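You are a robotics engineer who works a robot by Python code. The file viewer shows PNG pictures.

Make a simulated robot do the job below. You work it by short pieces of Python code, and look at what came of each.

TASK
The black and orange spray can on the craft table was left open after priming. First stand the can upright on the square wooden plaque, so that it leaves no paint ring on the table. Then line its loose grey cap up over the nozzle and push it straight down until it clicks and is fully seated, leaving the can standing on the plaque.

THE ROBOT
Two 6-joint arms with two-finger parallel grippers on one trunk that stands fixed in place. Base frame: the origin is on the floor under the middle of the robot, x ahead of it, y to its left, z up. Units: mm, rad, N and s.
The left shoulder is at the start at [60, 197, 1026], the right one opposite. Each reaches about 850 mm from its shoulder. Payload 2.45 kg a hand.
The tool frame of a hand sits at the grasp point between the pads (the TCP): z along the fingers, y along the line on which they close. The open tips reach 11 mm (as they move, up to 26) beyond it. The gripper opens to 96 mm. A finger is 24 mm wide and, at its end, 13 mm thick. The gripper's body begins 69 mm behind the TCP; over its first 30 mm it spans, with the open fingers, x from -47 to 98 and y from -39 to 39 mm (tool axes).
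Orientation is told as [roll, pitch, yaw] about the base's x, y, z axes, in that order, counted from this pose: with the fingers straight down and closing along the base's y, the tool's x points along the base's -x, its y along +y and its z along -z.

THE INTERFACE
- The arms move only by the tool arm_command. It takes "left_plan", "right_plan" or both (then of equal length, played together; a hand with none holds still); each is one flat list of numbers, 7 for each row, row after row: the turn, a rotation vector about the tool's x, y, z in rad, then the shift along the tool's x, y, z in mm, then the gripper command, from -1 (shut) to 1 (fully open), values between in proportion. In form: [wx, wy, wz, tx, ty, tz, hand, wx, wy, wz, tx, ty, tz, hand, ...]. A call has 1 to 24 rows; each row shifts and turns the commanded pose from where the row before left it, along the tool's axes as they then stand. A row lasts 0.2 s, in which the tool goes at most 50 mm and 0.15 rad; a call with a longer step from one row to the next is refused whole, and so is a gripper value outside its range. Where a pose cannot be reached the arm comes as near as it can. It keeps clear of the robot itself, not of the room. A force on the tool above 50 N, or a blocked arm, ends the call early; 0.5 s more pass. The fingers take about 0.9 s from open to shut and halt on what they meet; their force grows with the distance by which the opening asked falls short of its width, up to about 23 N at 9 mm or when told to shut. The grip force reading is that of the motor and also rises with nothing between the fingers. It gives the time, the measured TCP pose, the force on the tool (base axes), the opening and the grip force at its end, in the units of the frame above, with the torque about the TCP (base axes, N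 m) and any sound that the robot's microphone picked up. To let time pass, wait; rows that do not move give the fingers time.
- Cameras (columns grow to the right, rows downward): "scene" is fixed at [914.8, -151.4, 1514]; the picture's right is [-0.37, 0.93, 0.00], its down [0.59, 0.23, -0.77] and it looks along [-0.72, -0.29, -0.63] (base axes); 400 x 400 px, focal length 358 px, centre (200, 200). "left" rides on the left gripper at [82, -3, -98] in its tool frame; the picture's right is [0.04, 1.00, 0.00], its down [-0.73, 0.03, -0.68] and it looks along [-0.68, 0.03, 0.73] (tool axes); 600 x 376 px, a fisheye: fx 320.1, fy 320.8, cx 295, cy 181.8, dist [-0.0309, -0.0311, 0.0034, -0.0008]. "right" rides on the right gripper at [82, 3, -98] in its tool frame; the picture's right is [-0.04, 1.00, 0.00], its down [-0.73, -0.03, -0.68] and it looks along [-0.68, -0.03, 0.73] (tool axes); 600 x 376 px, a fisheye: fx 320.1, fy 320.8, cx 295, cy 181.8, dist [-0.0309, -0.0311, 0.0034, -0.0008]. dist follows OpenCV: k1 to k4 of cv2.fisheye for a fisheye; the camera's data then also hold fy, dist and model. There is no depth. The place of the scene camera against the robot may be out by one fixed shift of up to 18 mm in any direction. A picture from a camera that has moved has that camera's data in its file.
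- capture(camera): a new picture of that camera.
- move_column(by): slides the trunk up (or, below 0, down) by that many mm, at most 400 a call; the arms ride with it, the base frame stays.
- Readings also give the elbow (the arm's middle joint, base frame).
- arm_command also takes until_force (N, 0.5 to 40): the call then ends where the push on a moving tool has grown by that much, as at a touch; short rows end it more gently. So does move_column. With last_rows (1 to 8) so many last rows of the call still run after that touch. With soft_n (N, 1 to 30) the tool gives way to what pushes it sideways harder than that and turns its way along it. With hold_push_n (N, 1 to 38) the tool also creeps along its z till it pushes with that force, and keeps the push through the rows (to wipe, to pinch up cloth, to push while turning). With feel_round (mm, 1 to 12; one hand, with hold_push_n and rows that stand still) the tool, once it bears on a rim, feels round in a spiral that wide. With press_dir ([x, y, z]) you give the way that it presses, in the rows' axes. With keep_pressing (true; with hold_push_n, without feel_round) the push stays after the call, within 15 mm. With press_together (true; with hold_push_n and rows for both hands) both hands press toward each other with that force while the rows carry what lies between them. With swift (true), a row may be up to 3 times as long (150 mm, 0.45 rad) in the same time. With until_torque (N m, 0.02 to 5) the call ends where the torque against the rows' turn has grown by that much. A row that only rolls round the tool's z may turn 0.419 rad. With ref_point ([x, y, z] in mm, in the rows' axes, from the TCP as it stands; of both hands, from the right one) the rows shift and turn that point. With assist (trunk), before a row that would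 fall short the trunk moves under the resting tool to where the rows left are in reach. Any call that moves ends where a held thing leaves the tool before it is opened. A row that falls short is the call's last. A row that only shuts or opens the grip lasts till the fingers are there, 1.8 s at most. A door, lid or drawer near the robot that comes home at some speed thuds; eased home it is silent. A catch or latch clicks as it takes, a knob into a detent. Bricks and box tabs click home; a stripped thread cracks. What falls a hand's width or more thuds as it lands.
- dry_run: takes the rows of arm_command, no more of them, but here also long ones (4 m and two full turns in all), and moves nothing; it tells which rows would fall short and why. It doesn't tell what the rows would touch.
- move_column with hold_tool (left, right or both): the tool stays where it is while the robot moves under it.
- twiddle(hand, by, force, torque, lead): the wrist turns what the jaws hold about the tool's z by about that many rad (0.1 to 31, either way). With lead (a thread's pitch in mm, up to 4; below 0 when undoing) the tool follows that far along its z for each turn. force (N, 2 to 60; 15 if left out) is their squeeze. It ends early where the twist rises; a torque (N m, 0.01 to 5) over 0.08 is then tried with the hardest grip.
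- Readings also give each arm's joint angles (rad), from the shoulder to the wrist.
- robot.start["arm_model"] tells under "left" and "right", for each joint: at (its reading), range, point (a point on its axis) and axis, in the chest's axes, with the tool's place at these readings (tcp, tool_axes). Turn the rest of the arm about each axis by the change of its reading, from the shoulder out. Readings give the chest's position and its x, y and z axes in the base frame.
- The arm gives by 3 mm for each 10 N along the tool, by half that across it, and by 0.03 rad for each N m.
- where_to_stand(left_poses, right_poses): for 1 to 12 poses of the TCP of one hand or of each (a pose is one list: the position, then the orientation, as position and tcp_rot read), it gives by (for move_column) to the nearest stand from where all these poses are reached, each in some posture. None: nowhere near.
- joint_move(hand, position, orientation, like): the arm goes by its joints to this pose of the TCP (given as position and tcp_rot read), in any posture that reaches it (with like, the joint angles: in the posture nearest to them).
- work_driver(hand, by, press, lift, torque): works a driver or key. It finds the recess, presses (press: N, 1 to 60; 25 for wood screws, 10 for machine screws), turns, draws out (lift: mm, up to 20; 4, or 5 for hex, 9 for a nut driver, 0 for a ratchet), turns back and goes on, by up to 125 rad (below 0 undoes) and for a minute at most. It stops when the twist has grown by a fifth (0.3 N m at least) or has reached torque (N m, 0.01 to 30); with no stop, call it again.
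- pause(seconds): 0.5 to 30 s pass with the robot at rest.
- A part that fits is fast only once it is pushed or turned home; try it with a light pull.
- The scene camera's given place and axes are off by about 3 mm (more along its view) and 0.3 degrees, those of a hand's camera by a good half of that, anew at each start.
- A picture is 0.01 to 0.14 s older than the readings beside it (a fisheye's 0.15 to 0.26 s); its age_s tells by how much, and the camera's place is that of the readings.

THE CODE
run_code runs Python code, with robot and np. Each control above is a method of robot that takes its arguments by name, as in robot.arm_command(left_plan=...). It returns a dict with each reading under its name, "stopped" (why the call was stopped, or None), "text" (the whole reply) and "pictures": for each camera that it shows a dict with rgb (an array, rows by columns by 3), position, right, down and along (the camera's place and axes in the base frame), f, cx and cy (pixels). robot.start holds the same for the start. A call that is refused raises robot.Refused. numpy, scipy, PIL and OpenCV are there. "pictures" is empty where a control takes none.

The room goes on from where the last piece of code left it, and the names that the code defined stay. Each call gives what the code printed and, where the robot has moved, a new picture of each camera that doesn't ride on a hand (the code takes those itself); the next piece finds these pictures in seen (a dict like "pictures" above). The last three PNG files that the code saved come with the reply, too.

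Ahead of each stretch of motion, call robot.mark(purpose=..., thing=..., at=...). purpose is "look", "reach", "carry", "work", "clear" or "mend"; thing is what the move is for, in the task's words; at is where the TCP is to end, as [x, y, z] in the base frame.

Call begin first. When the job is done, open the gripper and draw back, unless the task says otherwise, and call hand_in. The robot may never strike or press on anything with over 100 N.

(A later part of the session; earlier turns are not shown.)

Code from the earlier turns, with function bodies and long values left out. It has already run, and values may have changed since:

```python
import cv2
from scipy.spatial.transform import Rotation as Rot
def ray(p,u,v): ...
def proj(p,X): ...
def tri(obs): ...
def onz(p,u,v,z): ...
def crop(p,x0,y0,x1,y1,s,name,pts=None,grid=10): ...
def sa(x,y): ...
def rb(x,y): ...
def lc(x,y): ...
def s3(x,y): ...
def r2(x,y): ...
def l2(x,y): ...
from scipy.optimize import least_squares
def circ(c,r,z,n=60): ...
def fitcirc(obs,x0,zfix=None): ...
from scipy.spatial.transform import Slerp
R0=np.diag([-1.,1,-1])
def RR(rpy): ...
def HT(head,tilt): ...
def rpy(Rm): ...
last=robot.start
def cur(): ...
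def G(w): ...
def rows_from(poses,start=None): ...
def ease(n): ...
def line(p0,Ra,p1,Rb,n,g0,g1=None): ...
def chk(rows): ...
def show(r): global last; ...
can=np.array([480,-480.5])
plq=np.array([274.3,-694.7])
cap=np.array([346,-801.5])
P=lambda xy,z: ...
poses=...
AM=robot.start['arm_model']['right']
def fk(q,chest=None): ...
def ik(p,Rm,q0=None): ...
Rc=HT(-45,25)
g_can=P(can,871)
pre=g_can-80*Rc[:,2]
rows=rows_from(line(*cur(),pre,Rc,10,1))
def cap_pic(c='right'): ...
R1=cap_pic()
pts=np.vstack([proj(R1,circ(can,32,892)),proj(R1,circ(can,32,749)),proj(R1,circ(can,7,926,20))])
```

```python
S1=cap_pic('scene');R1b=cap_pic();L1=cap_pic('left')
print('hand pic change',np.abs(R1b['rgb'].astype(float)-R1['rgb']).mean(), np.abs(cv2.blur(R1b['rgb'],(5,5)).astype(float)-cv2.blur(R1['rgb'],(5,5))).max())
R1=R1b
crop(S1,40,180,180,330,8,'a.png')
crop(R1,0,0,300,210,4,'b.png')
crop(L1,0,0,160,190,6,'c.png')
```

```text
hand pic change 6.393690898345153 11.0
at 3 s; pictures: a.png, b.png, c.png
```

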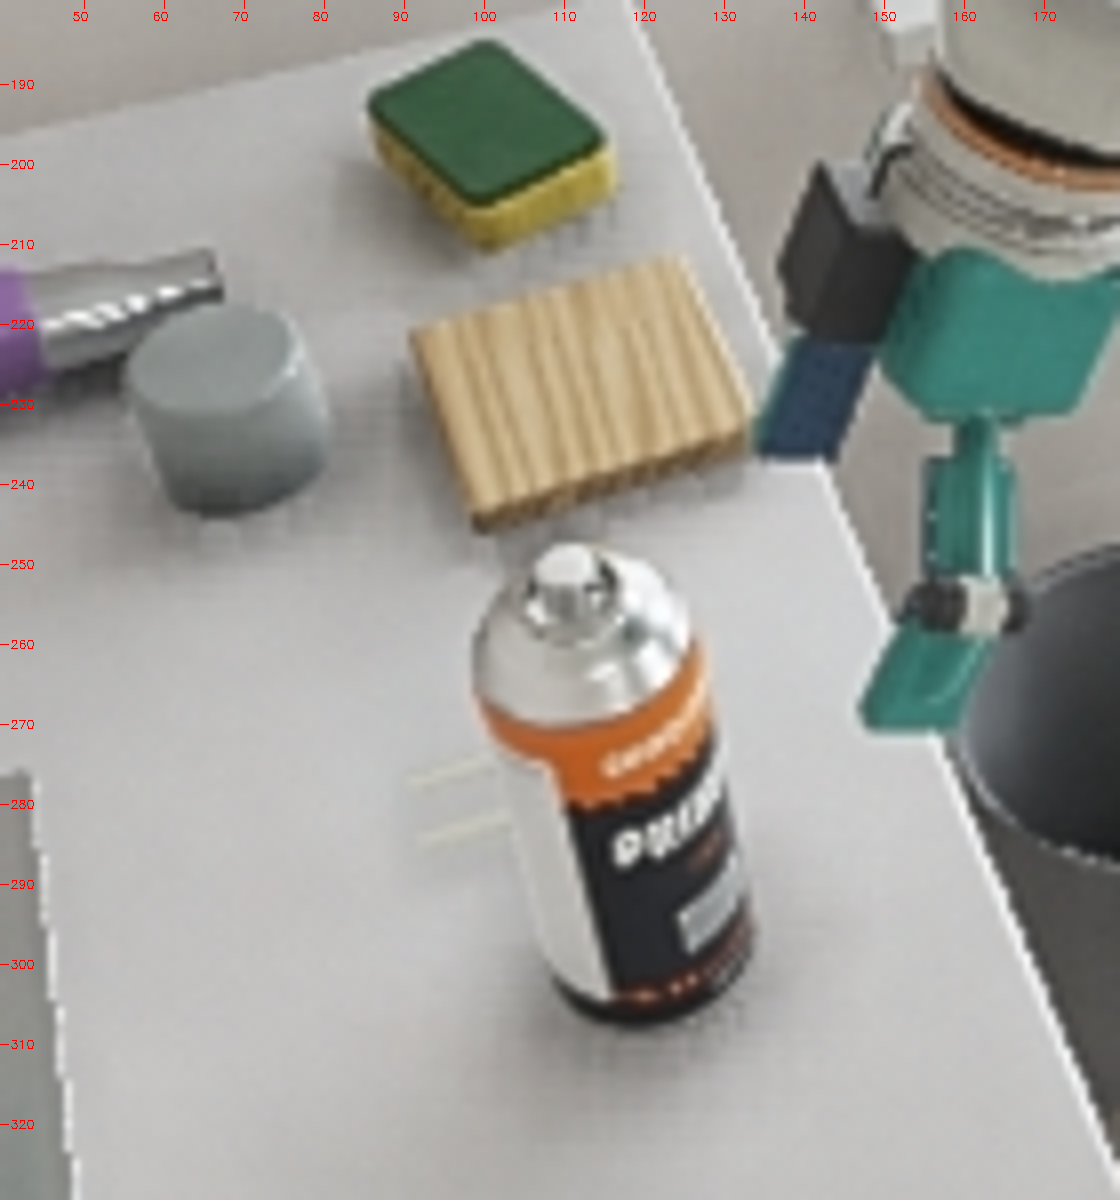

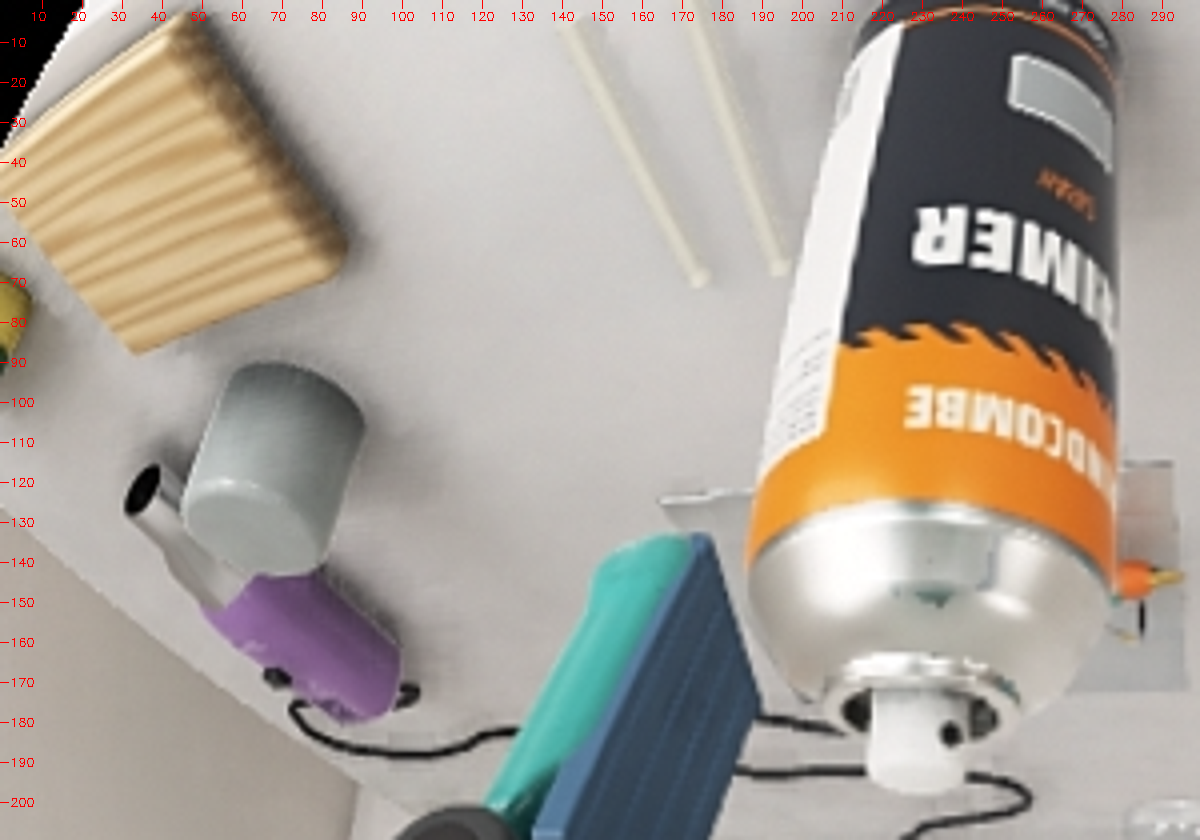

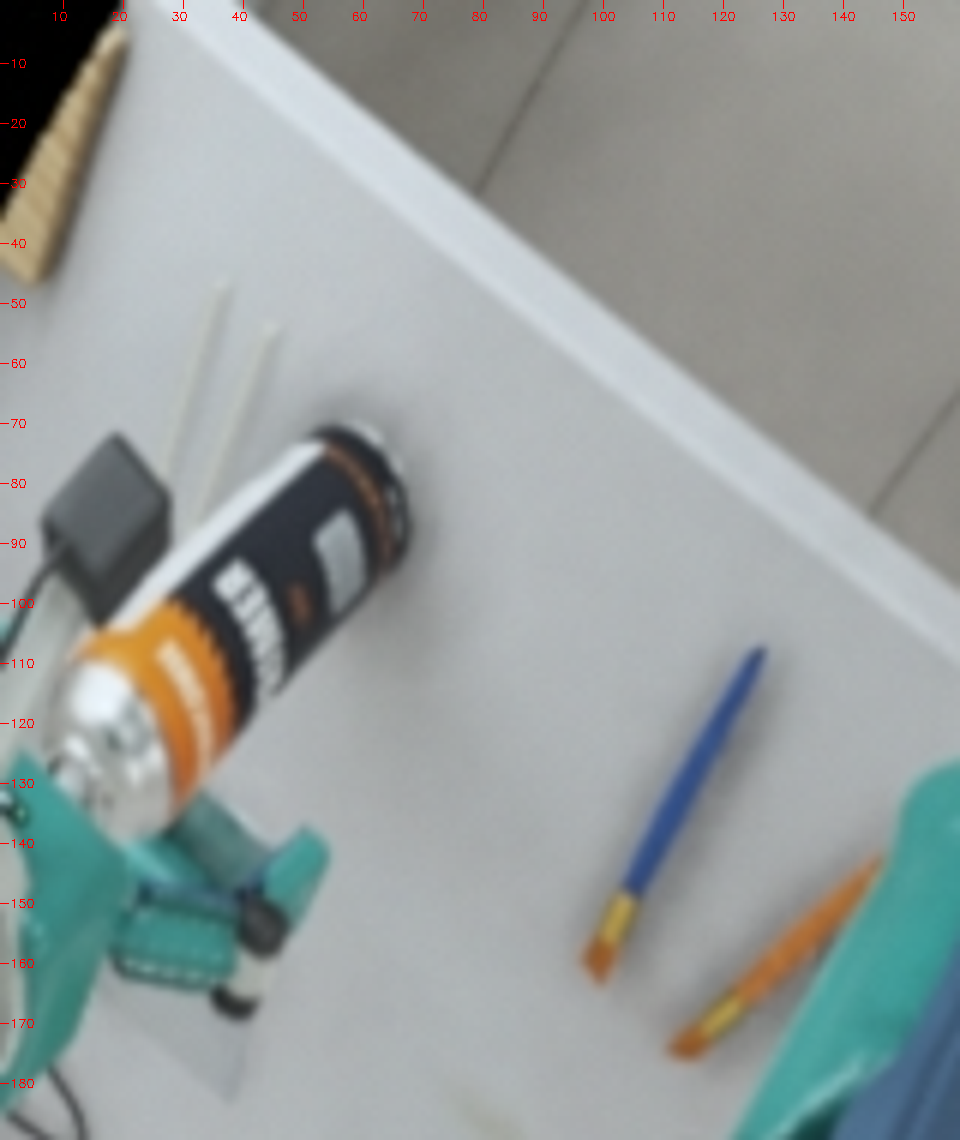

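```python
def sa1(x,y): return (S1,40+x/8-.5,180+y/8-.5)
def rb1(x,y): return (R1,x/4-.5,y/4-.5)
def lc1(x,y): return (L1,x/6-.5,y/6-.5)
print('nozzle',tri([sa1(570,562),rb1(915,772)]))
sh_s1=[sa1(476,690),sa1(500,715),sa1(540,729),sa1(580,729),sa1(630,712),sa1(670,682),sa1(695,645)]
sh_r1=[rb1(752,565),rb1(790,533),rb1(840,510),rb1(900,499),rb1(960,502),rb1(1020,518),rb1(1075,550),rb1(1110,590)]
sh_l1=[lc1(75,665),lc1(100,660),lc1(135,682),lc1(160,730),lc1(171,780)]
print('shoulder',fitcirc(sh_s1+sh_r1+sh_l1,[479,-530,33,890]))
print('shoulder R',fitcirc(sh_r1,[479,-530,33],892))
print('base',fitcirc([sa1(*a) for a in [(552,985),(585,1015),(635,1026),(690,1013),(735,985),(755,945)]]+[lc1(*a) for a in [(315,430),(345,424),(380,440),(403,480),(412,525),(402,562)]],[479,-530,33,750]))
print('plaq c1',tri([sa(478,512),rb(405,218),lc(35,288),rb1(332,280)]))
print('plaq c2',tri([sa(410,333),rb(217,105),rb1(135,354)]))
print('plaq c4',tri([sa(760,422),lc(118,28),rb1(172,18)]))
print('stick',tri([sa(410,783),rb(580,445),lc(158,500),rb1(702,283)]))
print('cap top',tri([sa(213,357),rb(158,320),rb1(256,530)]))
can1=fitcirc(sh_s1+sh_r1+sh_l1,[479,-530,33,890])[0][:2]
pts=np.vstack([proj(R1,circ(can1,32,892)),proj(R1,circ(can1,32,749)),proj(R1,circ(can1,32,820)),proj(R1,circ(can1,7,926,20)),proj(R1,circ(cap,31,748,30)),proj(R1,circ(cap,30,797,30))])
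crop(R1,0,0,300,210,4,'b.png',pts)
```

```text
nozzle (array([ 478.7, -539.7,  926.1]), [2.0, 2.0])
shoulder (array([ 480.1, -541.8,   33.6,  895.2]), array([-1.5,  0.5,  2. ,  2.8,  2.4,  1.7,  1.6, -0.7, -1.9, -1.2, -0.5,
       -0.7, -1.8, -3.3, -2.8,  0.3,  2.7,  3.8, -0. , -3.3]))
shoulder R (array([ 481.7, -546.4,   32. ]), array([ 0.6, -1. , -0.3,  0.6,  0.6,  0. , -0.9,  0.4]))
base (array([ 477.9, -542.1,   33.1,  749.9]), array([ 0.2,  0.3,  0.6,  0.7,  2.1,  1. , -0.3, -0.2,  0.5, -1.3, -1.5,
       -2.1]))
plaq c1 (array([ 348.2, -693. ,  762.5]), [3.4, 0.6, 1.3, 3.4])
plaq c2 (array([ 275.8, -772.4,  762. ]), [3.4, 0.9, 2.7])
plaq c4 (array([ 262.9, -625.9,  751.3]), [0.7, 0.8, 0.5])
stick (array([ 456. , -649.3,  752.5]), [2.4, 1.3, 1.1, 1.5])
cap top (array([ 346.3, -800.2,  798.3]), [1.7, 0.8, 0.9])
at 3 s; pictures: b.png
```

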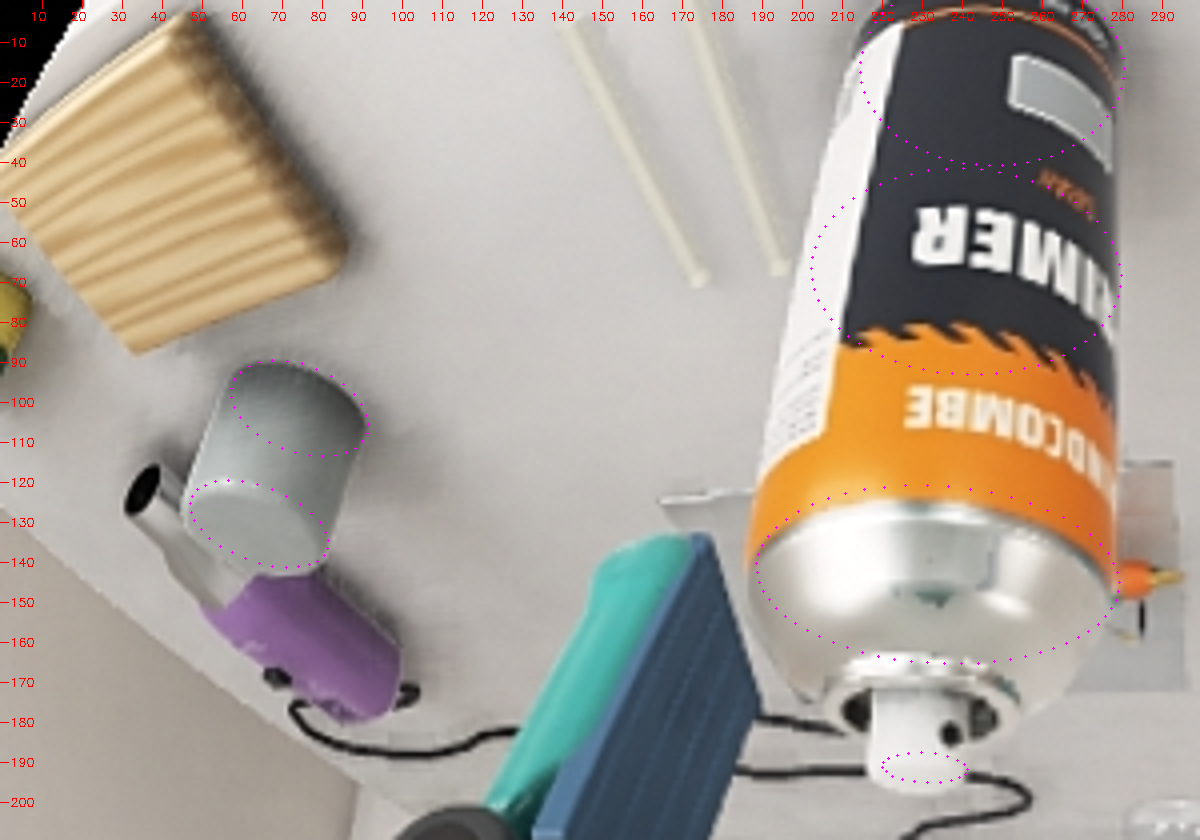

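```python
can=np.array([478.5,-541.5])
Rc=HT(-55,25);g_can=P(can,873);pre=g_can-68*Rc[:,2]
robot.mark(purpose="reach",thing="spray can",at=[float(x) for x in g_can])
rows=rows_from(line(*cur(),pre,Rc,4,1));chk(rows)
show(robot.arm_command(right_plan=rows));print(pre,rpy(Rc))
R2=cap_pic()
pts=np.vstack([proj(R2,circ(can,32.5,895)),proj(R2,circ(can,32.5,850)),proj(R2,circ(can,7,928,20))])
crop(R2,170,0,420,220,4,'b.png',pts)
```

```text
rows 4 max turn 0.055 max shift 19.4
t: 4.5
right_position: [461.2, -519.0, 935.9]
right_tcp_rot: [-0.002, -0.438, -0.963]
right_contact_force: [0.8, 0.2, -0.4]
right_torque: [0.0, -0.01, 0.03]
right_width: 96.1
right_finger_force: 0.1
right_joint angles: [0.503, 0.307, 0.0, 1.82, -0.909, 0.597, 1.08]
right_elbow: [179.0, -364.4, 1291.4]
right joints allow a turn about the tool's z of: [1.92, -4.014]
trunk travel left (down, up): [-501.0, 89.0]
chest position: [0.0, -0.3, 1022.9]
[ 462.0165364  -517.95917431  934.62892952] [ 0.         -0.43633231 -0.95993109]
at 4 s; pictures: scene, b.png
```

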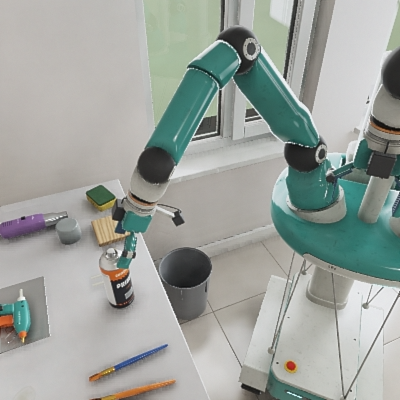

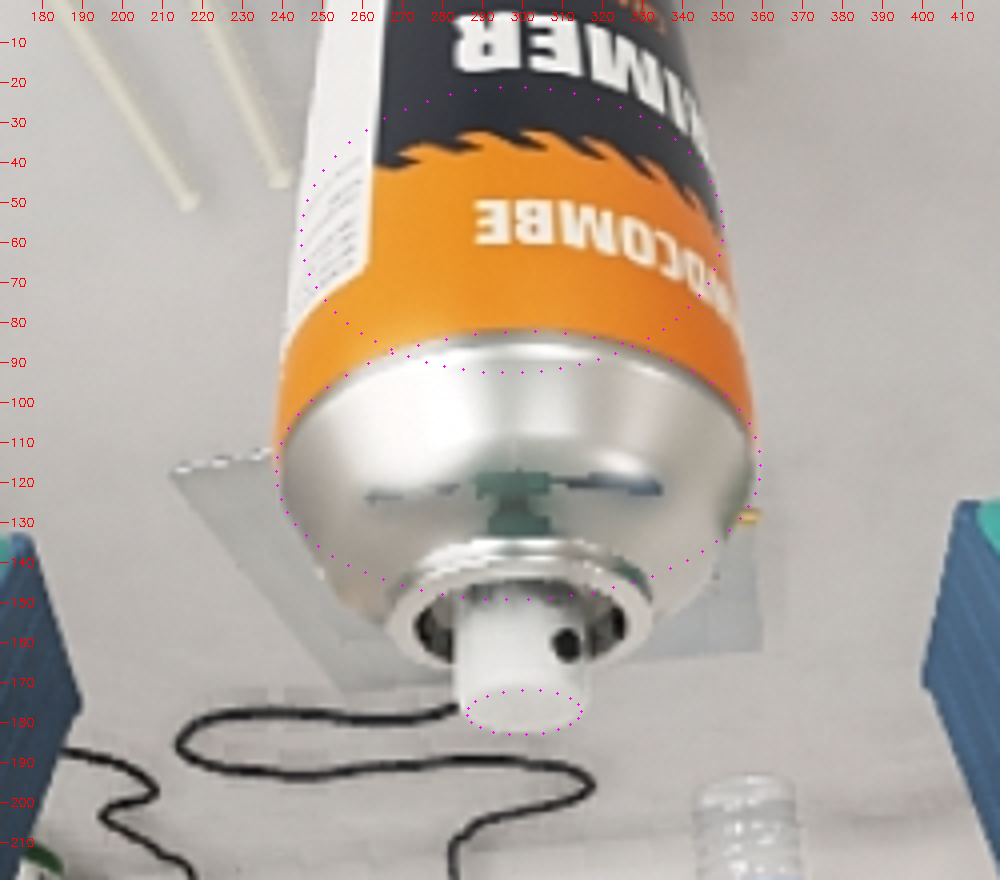

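```python
can=np.array([478.2,-541.6]);g_can=P(can,872.5)
ps=line(*cur(),g_can,Rc,5,1,G(86));ps+=[(g_can,Rc,-1)]
rows=rows_from(ps);chk(rows)
show(robot.arm_command(right_plan=rows))
grasp_can=cur()
R3=cap_pic()
pts=np.vstack([proj(R3,circ(can,32.5,895)),proj(R3,circ(can,32.5,850)),proj(R3,circ(can,7,928,20))])
crop(R3,100,0,500,376,3,'b.png',pts,grid=20)
```

```text
rows 6 max turn 0.001 max shift 18.2
t: 6.9
right_position: [478.4, -539.2, 871.4]
right_tcp_rot: [-0.001, -0.437, -0.962]
right_contact_force: [1.3, 1.8, 0.8]
right_torque: [0.03, -0.01, 0.0]
right_width: 65.8
right_finger_force: 22.9
right_joint angles: [0.569, 0.475, 0.0, 1.751, -1.025, 0.497, 1.173]
right_elbow: [215.7, -388.8, 1257.1]
right joints allow a turn about the tool's z of: [1.745, -4.189]
trunk travel left (down, up): [-501.0, 89.0]
chest position: [0.1, -0.2, 1022.9]
at 7 s; pictures: scene, b.png
```

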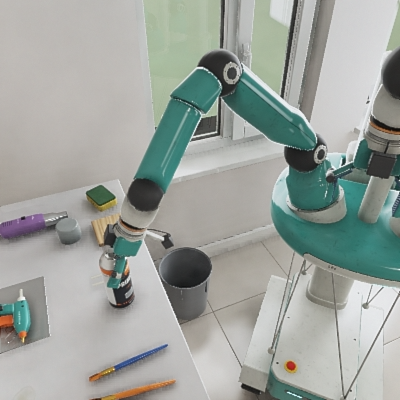

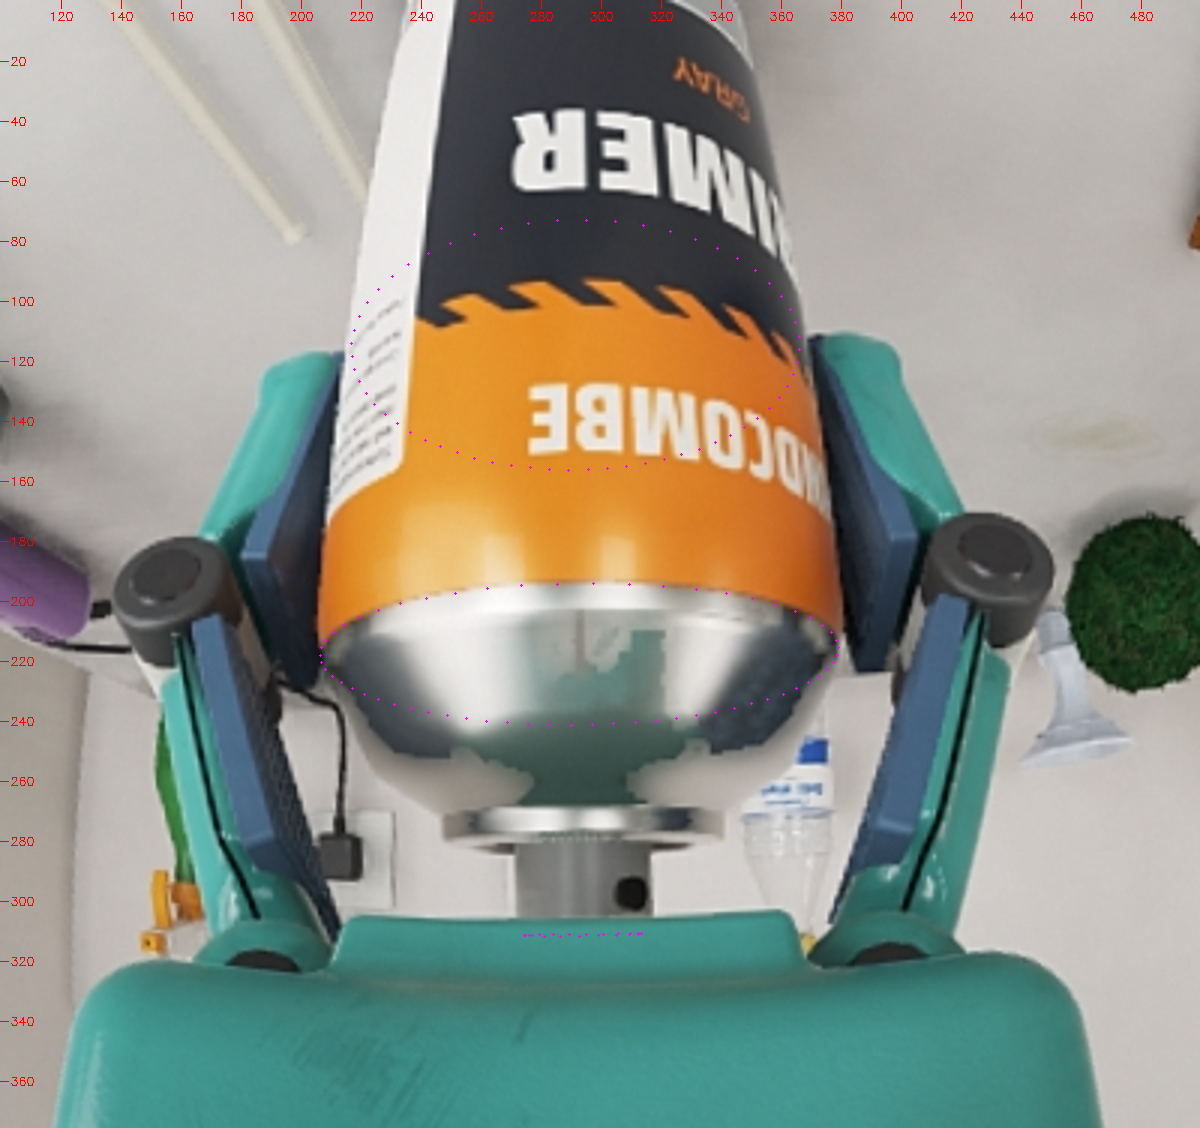

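```python
def bez(ctrl,Ra,Rb,n,g0,g1=None,rs=(0,1),gs=(0,1)):
    from math import comb
    g1=g0 if g1 is None else g1
    C=np.array(ctrl,float);k=len(C)-1;t=np.linspace(0,1,400)
    B=sum(comb(k,i)*((1-t)**(k-i)*t**i)[:,None]*C[i] for i in range(k+1))
    s=np.r_[0,np.cumsum(np.linalg.norm(np.diff(B,axis=0),axis=1))];s/=s[-1]
    sl=Slerp([0,1],Rot.from_matrix([Ra,Rb]));out=[]
    for e in ease(n):
        e=min(e,1);p=np.array([np.interp(e,s,B[:,j]) for j in range(3)])
        out.append((p,sl(np.clip((e-rs[0])/(rs[1]-rs[0]),0,1)).as_matrix(),g0+(g1-g0)*float(np.clip((e-gs[0])/(gs[1]-gs[0]),0,1))))
    return out
Z=np.array([0,0,1.])
plq=np.array([273.5,-695.])
Rp=HT(-75,25);fw=np.array([np.cos(np.radians(-75)),np.sin(np.radians(-75)),0])
put=P(plq,883.5)-2*fw
p0,Ra=cur()
robot.mark(purpose="carry",thing="spray can",at=[float(x) for x in put])
ps=bez([p0,p0+65*Z,put+70*Z,put+10*Z],Ra,Rp,12,-1,rs=(.08,.92))
print(np.array([p[0] for p in ps]).round())
rows=rows_from(ps);chk(rows);print(robot.dry_run(right_plan=rows)['text'])
show(robot.arm_command(right_plan=rows))
R4=cap_pic();S4=cap_pic('scene')
crop(R4,100,0,500,376,3,'b.png',grid=20)
crop(S4,40,140,180,290,8,'a.png',proj(S4,circ(plq,33,762)))
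```

```text
[[ 476. -541.  883.]
 [ 466. -548.  897.]
 [ 449. -561.  909.]
 [ 428. -577.  918.]
 [ 404. -595.  925.]
 [ 378. -614.  929.]
 [ 353. -633.  930.]
 [ 328. -652.  929.]
 [ 306. -668.  925.]
 [ 288. -682.  917.]
 [ 276. -691.  905.]
 [ 273. -693.  894.]]
rows 12 max turn 0.045 max shift 32.1
every row is in reach
t: 9.8
right_position: [273.7, -695.4, 893.9]
right_tcp_rot: [0.001, -0.435, -1.304]
right_contact_force: [-1.1, 0.3, -2.7]
right_torque: [0.0, 0.0, -0.04]
right_width: 65.8
right_finger_force: 22.7
right_joint angles: [1.086, 0.309, 0.0, 1.747, -0.611, 0.4, 0.677]
right_elbow: [121.8, -417.2, 1274.5]
right joints allow a turn about the tool's z of: [2.269, -3.665]
trunk travel left (down, up): [-501.0, 89.0]
chest position: [0.1, -0.7, 1022.9]
at 10 s; pictures: scene, b.png, a.png
```

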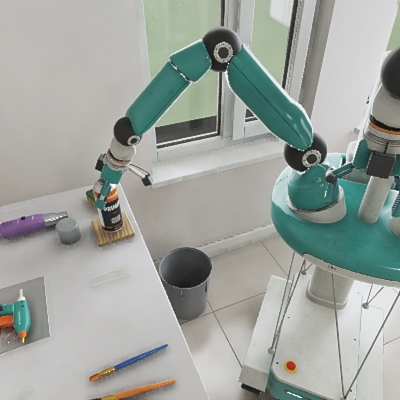

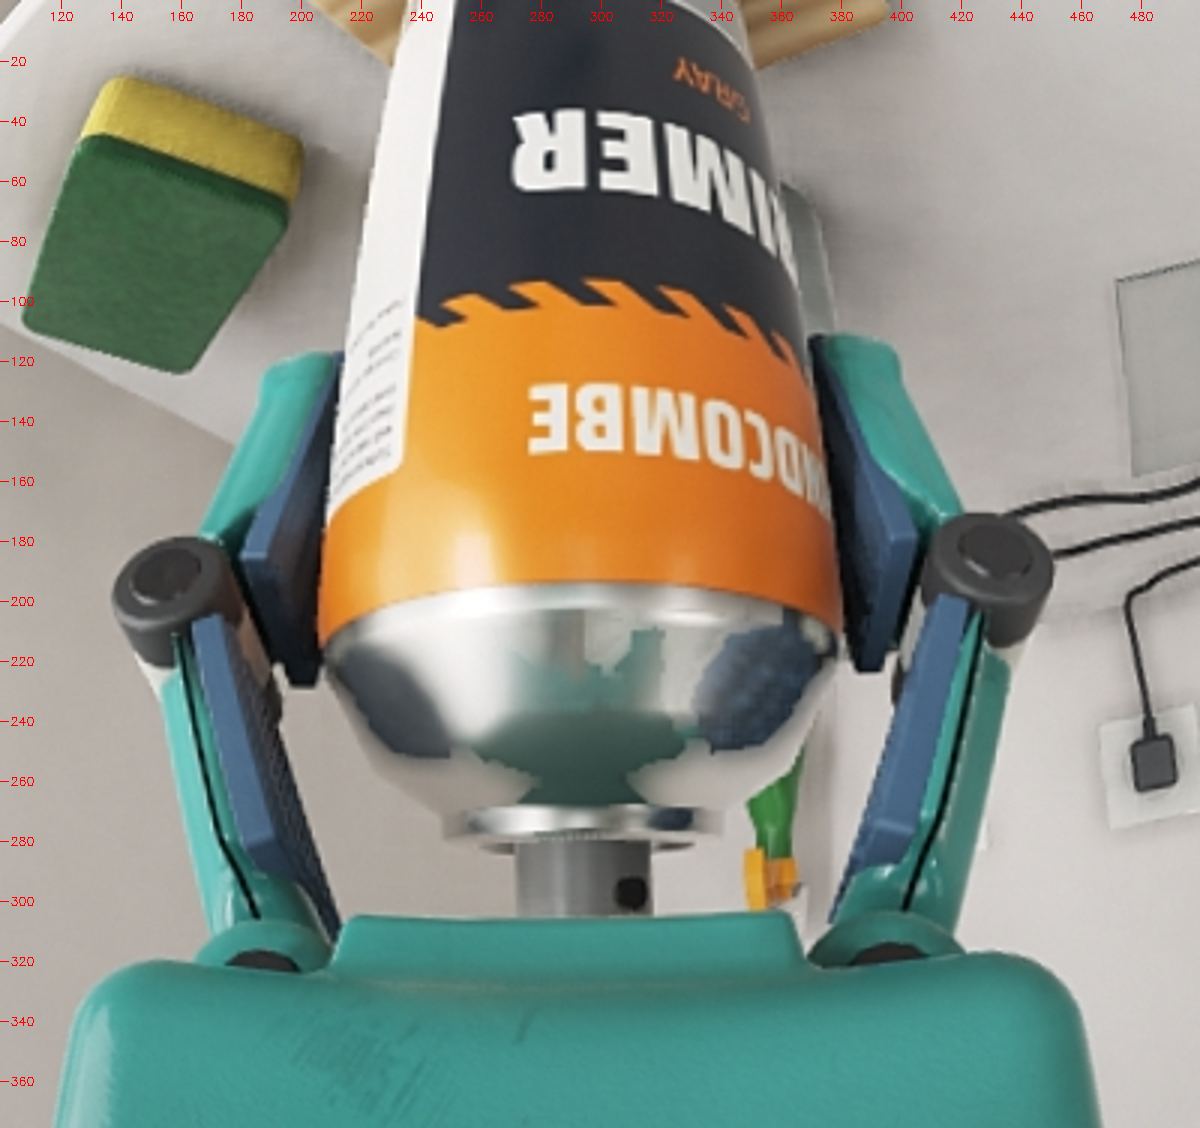

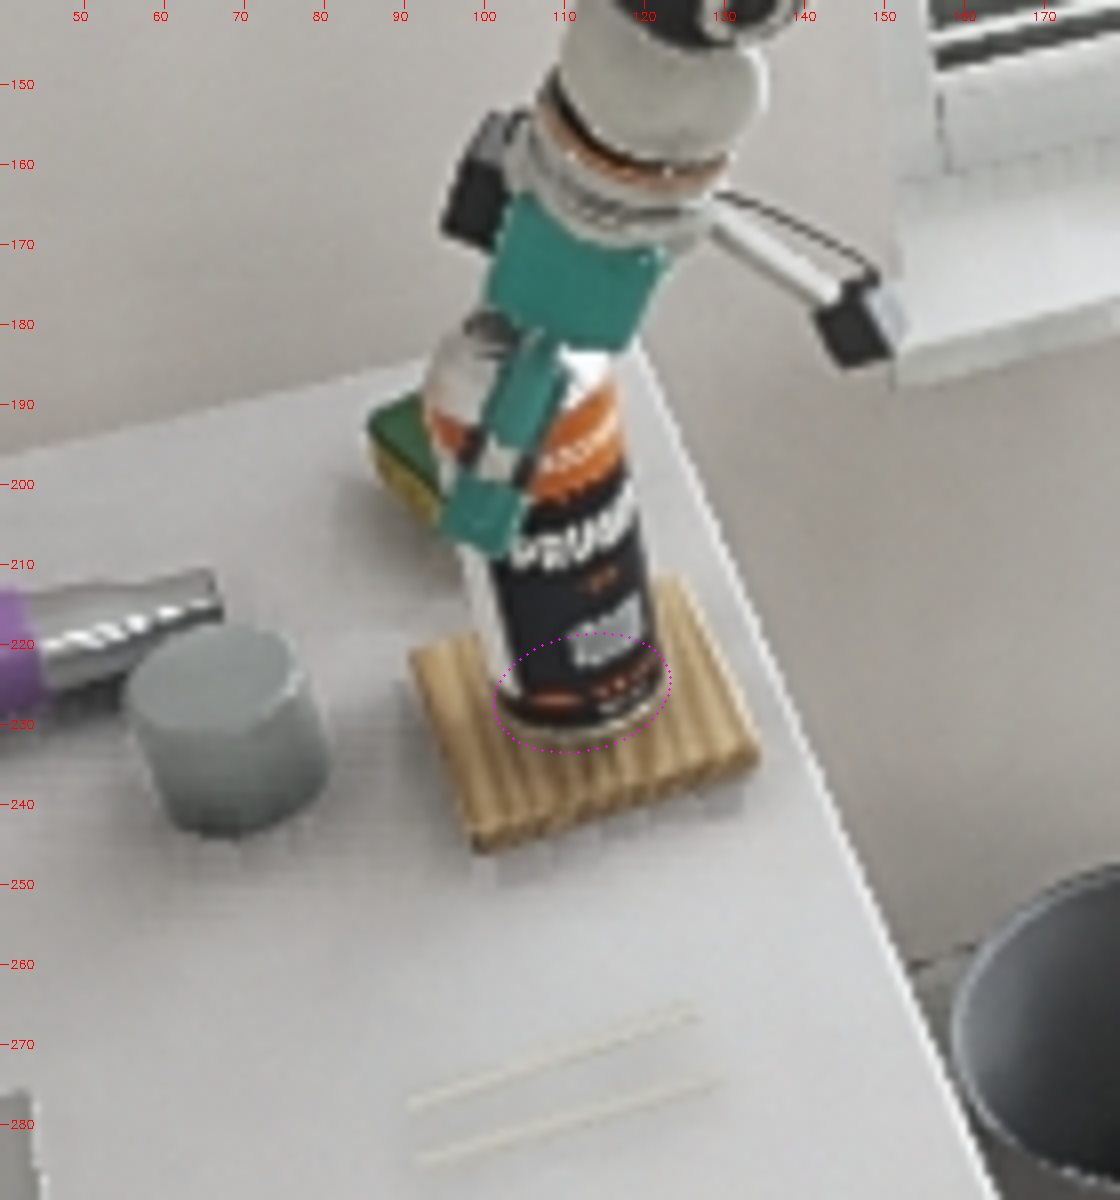

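```python
p0,Ra=cur()
tg=np.array([273.2,-694,0])
ps=[(np.array([tg[0],tg[1],z]),Rp,-1) for z in (890,887,885,883.5,882,880.5,879,877.5)]
rows=rows_from(ps);chk(rows)
show(robot.arm_command(right_plan=rows,until_force=4));print(last['stopped'])
place_can=cur()
R5=cap_pic();S5=cap_pic('scene')
crop(S5,40,140,180,290,8,'a.png',proj(S5,circ(plq,33,762)))
```

```text
rows 8 max turn 0.006 max shift 4.2
t: 11.2
right_position: [272.6, -693.5, 887.5]
right_tcp_rot: [-0.003, -0.435, -1.311]
right_contact_force: [0.0, 1.1, -2.2]
right_torque: [-0.03, 0.06, 0.01]
right_width: 65.8
right_finger_force: 22.8
right_joint angles: [1.086, 0.321, 0.0, 1.754, -0.646, 0.391, 0.723]
right_elbow: [124.7, -415.5, 1269.3]
right joints allow a turn about the tool's z of: [2.269, -3.665]
trunk travel left (down, up): [-501.0, 89.0]
chest position: [-0.1, -0.5, 1022.9]
stopped in row 5 (right hand): the force on the tool changed by as much as was asked; the commanded pose now lies on the row's line, as far along as the tool got
stopped in row 5 (right hand): the force on the tool changed by as much as was asked; the commanded pose now lies on the row's line, as far along as the tool got
at 11 s; pictures: scene, a.png
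```

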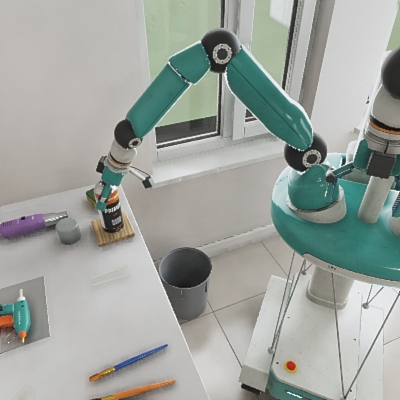

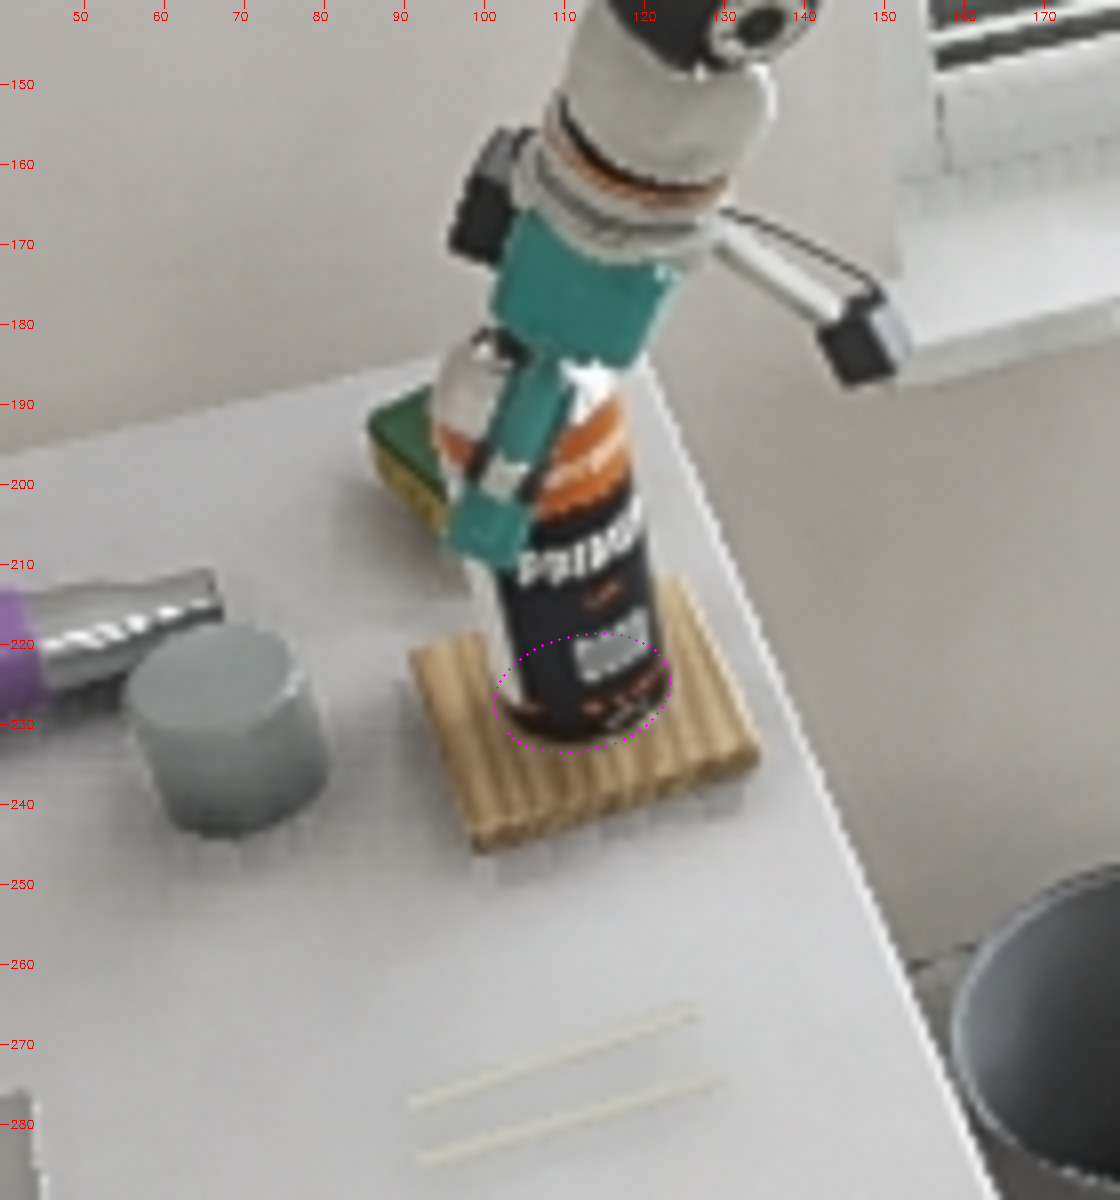

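```python
p0,Ra=cur()
up=np.array([p0[0]+1,p0[1]-3,972.])
robot.mark(purpose="clear",thing="spray can",at=[float(x) for x in up])
ps=[(p0-0.8*Z,Ra,-1),(p0-0.8*Z,Ra,G(86))]+line(p0-0.8*Z,Ra,up,Rp,5,G(86))
rows=rows_from(ps);chk(rows)
show(robot.arm_command(right_plan=rows));print(last['stopped'])
R6=cap_pic();S6=cap_pic('scene')
can2=place_can[0][:2]+1.9*fw[:2];print(can2)
pts=np.vstack([proj(R6,circ(can2,32.5,910.5)),proj(R6,circ(can2,33,865)),proj(R6,circ(can2,7.5,943.5,20))])
crop(R6,170,0,420,220,4,'b.png',pts)
crop(S6,40,140,180,290,8,'a.png',np.vstack([proj(S6,circ(can2,33,765)),proj(S6,circ(can2,33,910.5))]))
```

```text
rows 7 max turn 0.001 max shift 22.4
t: 13.4
right_position: [274.3, -695.8, 971.3]
right_tcp_rot: [0.0, -0.442, -1.311]
right_contact_force: [-0.7, 0.0, 0.4]
right_torque: [0.02, -0.01, -0.02]
right_width: 85.8
right_finger_force: 0.1
right_joint angles: [1.051, 0.188, 0.0, 1.655, -0.464, 0.599, 0.531]
right_elbow: [108.4, -390.7, 1301.3]
right joints allow a turn about the tool's z of: [2.443, -3.491]
trunk travel left (down, up): [-501.0, 89.0]
chest position: [-0.1, -0.4, 1022.9]
None
[ 273.09175619 -695.33525907]
at 13 s; pictures: scene, b.png, a.png
```

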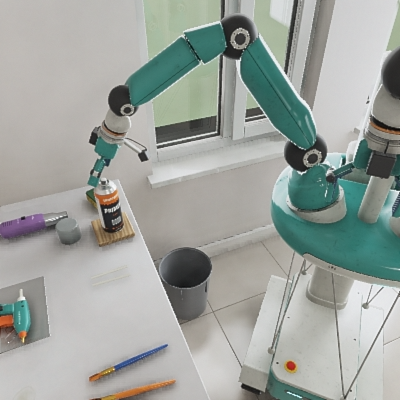

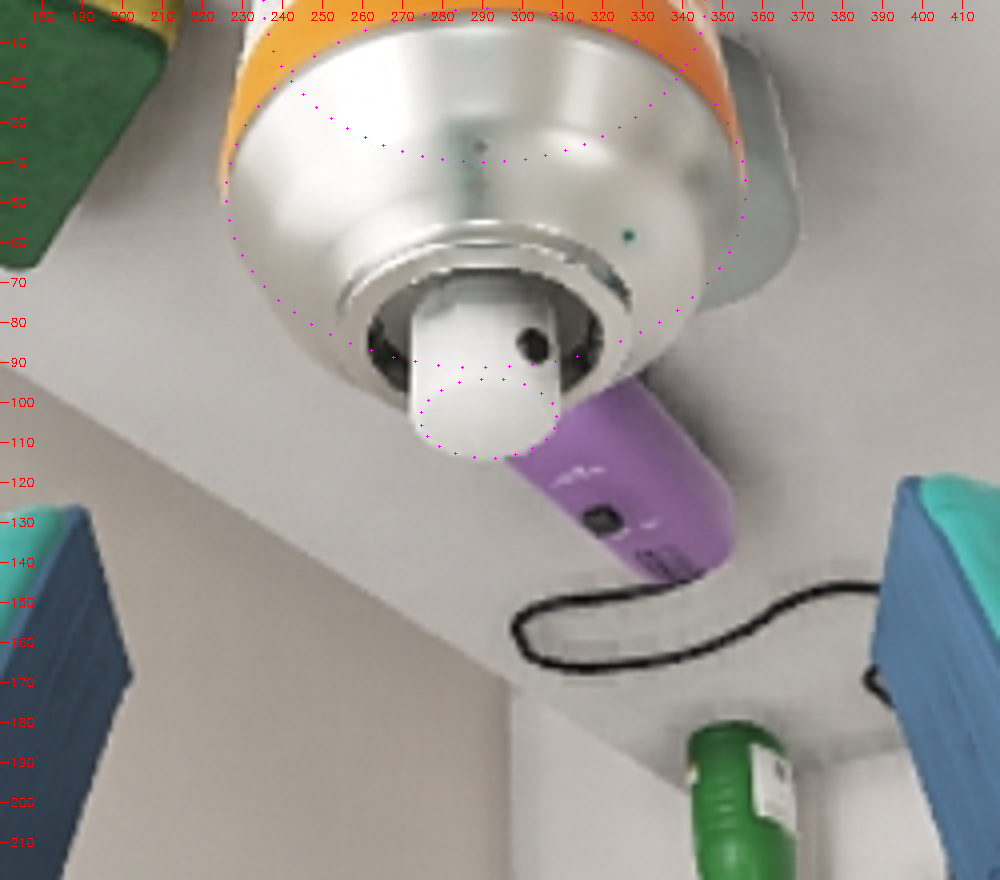

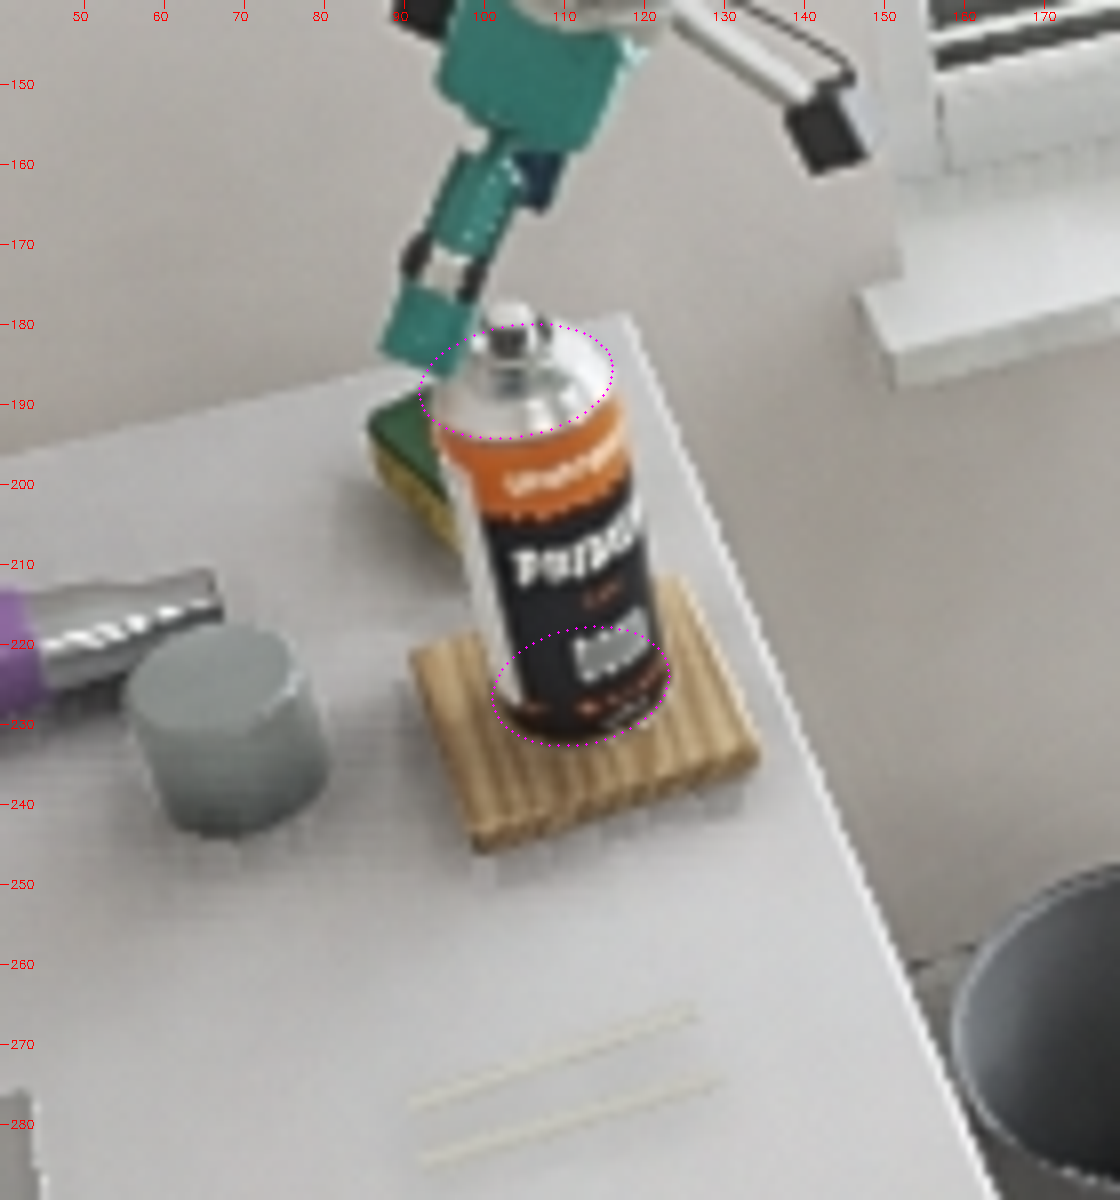

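```python
def box(x,y,z,s=6):
    g=[np.linspace(a,b,max(2,int(abs(b-a)/s)+1)) for a,b in (x,y,z)]
    return np.stack(np.meshgrid(*g),-1).reshape(-1,3)
def handpts(w):
    h=w/2;d={}
    m=lambda a:np.vstack([a,a*[1,-1,1]])
    d['finger']=m(box((-12,12),(h,h+15),(-30,20),4))
    d['knuckle']=m(box((-20,20),(h,h+27),(-45,-15),4))
    d['link']=m(box((-20,20),(20,h+15),(-75,-45)))
    d['body']=box((-47,42),(-40,40),(-150,-69))
    d['cam']=box((42,100),(-30,30),(-135,-69))
    t=np.linspace(0,6.28,24);d['wrist']=np.array([[48*np.cos(a),48*np.sin(a),z] for a in t for z in range(-270,-149,10)])
    return d
def dcan(X):
    r=np.linalg.norm(X[:,:2]-can2,axis=1);z=X[:,2]
    f=lambda R_,top:np.hypot(np.maximum(r-R_,0),np.maximum(z-top,0))
    return np.minimum(np.minimum(f(33,916),f(20,932)),f(8,944)).min()
def dseg(X,a,b,r):
    a=np.array(a,float);b=np.array(b,float);t=np.clip((X-a)@(b-a)/((b-a)@(b-a)),0,1);return (np.linalg.norm(X-a-t[:,None]*(b-a),axis=1)-r).min()
print('heat gun tip',tri([sa(218,272),rb(83,196),rb1(143,490)]))
def clear(ps):
    q=None
    for p,B,g in ps:
        q,e=ik(p,B,q);J=fk(q)[2];hp={k:v@B.T+p for k,v in handpts((g+1)*48 if g>-1 else 64).items()}
        fa=np.linspace(J[4],J[5],20)
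        dd={k:dcan(v) for k,v in hp.items()};dd['forearm']=dcan(fa)-48;k=min(dd,key=dd.get)
        al=np.vstack(list(hp.values()))
        print(p.round(),'can',k,round(dd[k]),'gun',round(min(dseg(al,[284,-854,771],[312,-875,772],12),dseg(al,[320,-881,772],[450,-980,773],20))),'ik',round(e,1),q.round(2))
cap=np.array([345.5,-801.])
Rk=HT(-103,25);g_cap=P(cap,783);pre=g_cap+62*Z-8*np.array([np.cos(np.radians(-103)),np.sin(np.radians(-103)),0])
p0,Ra=cur()
ps=bez([p0,p0+[65,-70,8],pre+[6,0,110],pre],Ra,Rk,10,G(86),G(84),rs=(0,.68))
clear(ps+line(pre,Rk,g_cap,Rk,4,G(84),G(80)))
rows=rows_from(ps);chk(rows);print(robot.dry_run(right_plan=rows_from(ps+line(pre,Rk,g_cap,Rk,4,G(84))))['text'])
```

```text
heat gun tip (array([ 284.8, -853.2,  772.4]), [1.9, 1.0, 1.0])
[ 282. -704.  972.] can finger 24 gun 215 ik 0.0 [ 1.03  0.22  0.    1.6  -0.49  0.63  0.59]
[ 294. -718.  973.] can finger 23 gun 208 ik 0.0 [ 1.01  0.28  0.    1.5  -0.52  0.69  0.67]
[ 310. -735.  971.] can finger 27 gun 199 ik 0.0 [ 0.99  0.36 -0.    1.37 -0.54  0.78  0.76]
[ 326. -755.  965.] can finger 35 gun 186 ik 0.0 [ 0.97  0.47 -0.    1.2  -0.56  0.87  0.84]
[ 339. -774.  949.] can knuckle 35 gun 165 ik 0.0 [ 0.96  0.59 -0.    1.02 -0.57  0.95  0.92]
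[ 346. -785.  924.] can knuckle 24 gun 140 ik 0.0 [ 0.96  0.7  -0.    0.89 -0.59  1.    1.01]
[ 348. -790.  898.] can knuckle 17 gun 115 ik 0.0 [ 0.96  0.76  0.    0.85 -0.61  0.99  1.05]
[ 348. -792.  875.] can knuckle 15 gun 94 ik 0.0 [ 0.97  0.8  -0.    0.86 -0.62  0.95  1.07]
[ 348. -793.  856.] can link 14 gun 79 ik 0.0 [ 0.98  0.82  0.    0.87 -0.63  0.92  1.09]
[ 347. -793.  845.] can link 14 gun 70 ik 0.0 [ 0.99  0.84  0.    0.88 -0.64  0.9   1.1 ]
[ 347. -795.  833.] can link 15 gun 60 ik 0.0 [ 0.99  0.86  0.    0.87 -0.64  0.88  1.1 ]
[ 346. -797.  814.] can link 17 gun 46 ik 0.0 [ 1.    0.9  -0.    0.85 -0.65  0.86  1.11]
[ 346. -800.  795.] can wrist 19 gun 37 ik 0.0 [ 1.01  0.94 -0.    0.82 -0.65  0.84  1.12]
[ 346. -801.  783.] can wrist 16 gun 34 ik 0.0 [ 1.02  0.97 -0.    0.8  -0.65  0.83  1.12]
rows 10 max turn 0.094 max shift 28.2
every row is in reach
at 13 s; pictures: scene
```

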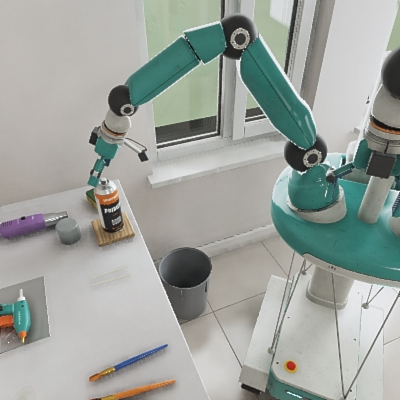

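```python
Rk=HT(-108,25);pre=g_cap+58*Z
ps=bez([p0,p0+[70,-80,10],pre+[8,-2,115],pre],Ra,Rk,10,G(86),G(82),rs=(0,.68),gs=(0,.3))
ps=[(p,B,G(82)) for p,B,g in ps]
clear(ps+line(pre,Rk,g_cap,Rk,4,G(82)))
rows=rows_from(ps);chk(rows);print(robot.dry_run(right_plan=rows_from(ps+line(pre,Rk,g_cap,Rk,4,G(82))))['text'])
```

```text
[ 282. -705.  972.] can finger 23 gun 215 ik 0.0 [ 1.03  0.23  0.    1.6  -0.5   0.64  0.6 ]
[ 295. -720.  973.] can finger 23 gun 208 ik 0.0 [ 1.01  0.29 -0.    1.49 -0.53  0.7   0.7 ]
[ 310. -739.  973.] can finger 29 gun 199 ik 0.0 [ 0.98  0.38  0.    1.34 -0.55  0.8   0.79]
[ 327. -761.  967.] can finger 39 gun 186 ik 0.0 [ 0.96  0.49  0.    1.14 -0.56  0.91  0.88]
[ 340. -781.  951.] can knuckle 39 gun 165 ik 0.0 [ 0.95  0.63  0.    0.92 -0.58  1.02  0.96]
[ 347. -794.  924.] can knuckle 29 gun 139 ik 0.0 [ 0.95  0.76  0.    0.75 -0.59  1.09  1.04]
[ 348. -799.  897.] can knuckle 22 gun 113 ik 0.0 [ 0.96  0.83  0.    0.7  -0.6   1.09  1.09]
[ 347. -801.  872.] can knuckle 20 gun 90 ik 0.0 [ 0.97  0.87 -0.    0.72 -0.61  1.04  1.11]
[ 346. -801.  853.] can knuckle 20 gun 73 ik 0.0 [ 0.98  0.89  0.    0.73 -0.62  1.    1.13]
[ 346. -801.  841.] can knuckle 20 gun 64 ik 0.0 [ 0.99  0.9  -0.    0.75 -0.63  0.98  1.14]
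[ 346. -801.  830.] can knuckle 20 gun 56 ik 0.0 [ 0.99  0.92 -0.    0.75 -0.63  0.96  1.15]
[ 346. -801.  812.] can knuckle 20 gun 45 ik 0.0 [ 1.    0.95 -0.    0.75 -0.64  0.94  1.17]
[ 346. -801.  794.] can knuckle 20 gun 39 ik 0.0 [ 1.    0.98  0.    0.74 -0.65  0.91  1.18]
[ 346. -801.  783.] can knuckle 20 gun 38 ik 0.0 [ 1.01  1.   -0.    0.73 -0.66  0.9   1.19]
rows 10 max turn 0.111 max shift 29.7
every row is in reach
at 13 s; pictures: scene
```

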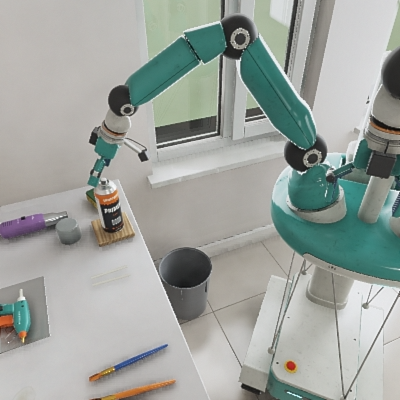

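```python
robot.mark(purpose="reach",thing="grey cap",at=[float(x) for x in g_cap])
show(robot.arm_command(right_plan=rows));print(last['stopped'])
R7=cap_pic();S7=cap_pic('scene')
pts=np.vstack([proj(R7,circ(cap,31,749)),proj(R7,circ(cap,30,798))])
crop(R7,170,0,420,220,4,'b.png',pts)
crop(R7,0,0,600,376,2,'c.png',grid=50)
crop(S7,30,140,170,290,8,'a.png')
```

```text
t: 15.8
right_position: [344.8, -801.6, 842.0]
right_tcp_rot: [0.003, -0.432, -1.884]
right_contact_force: [-0.8, 1.0, 0.3]
right_torque: [0.04, -0.01, -0.01]
right_width: 81.6
right_finger_force: 0.1
right_joint angles: [0.991, 0.899, 0.0, 0.745, -0.618, 0.983, 1.131]
right_elbow: [215.6, -483.1, 1114.0]
right joints allow a turn about the tool's z of: [1.745, -4.014]
trunk travel left (down, up): [-501.0, 89.0]
chest position: [0.0, -0.4, 1022.9]
None
at 16 s; pictures: scene, b.png, c.png, a.png
```

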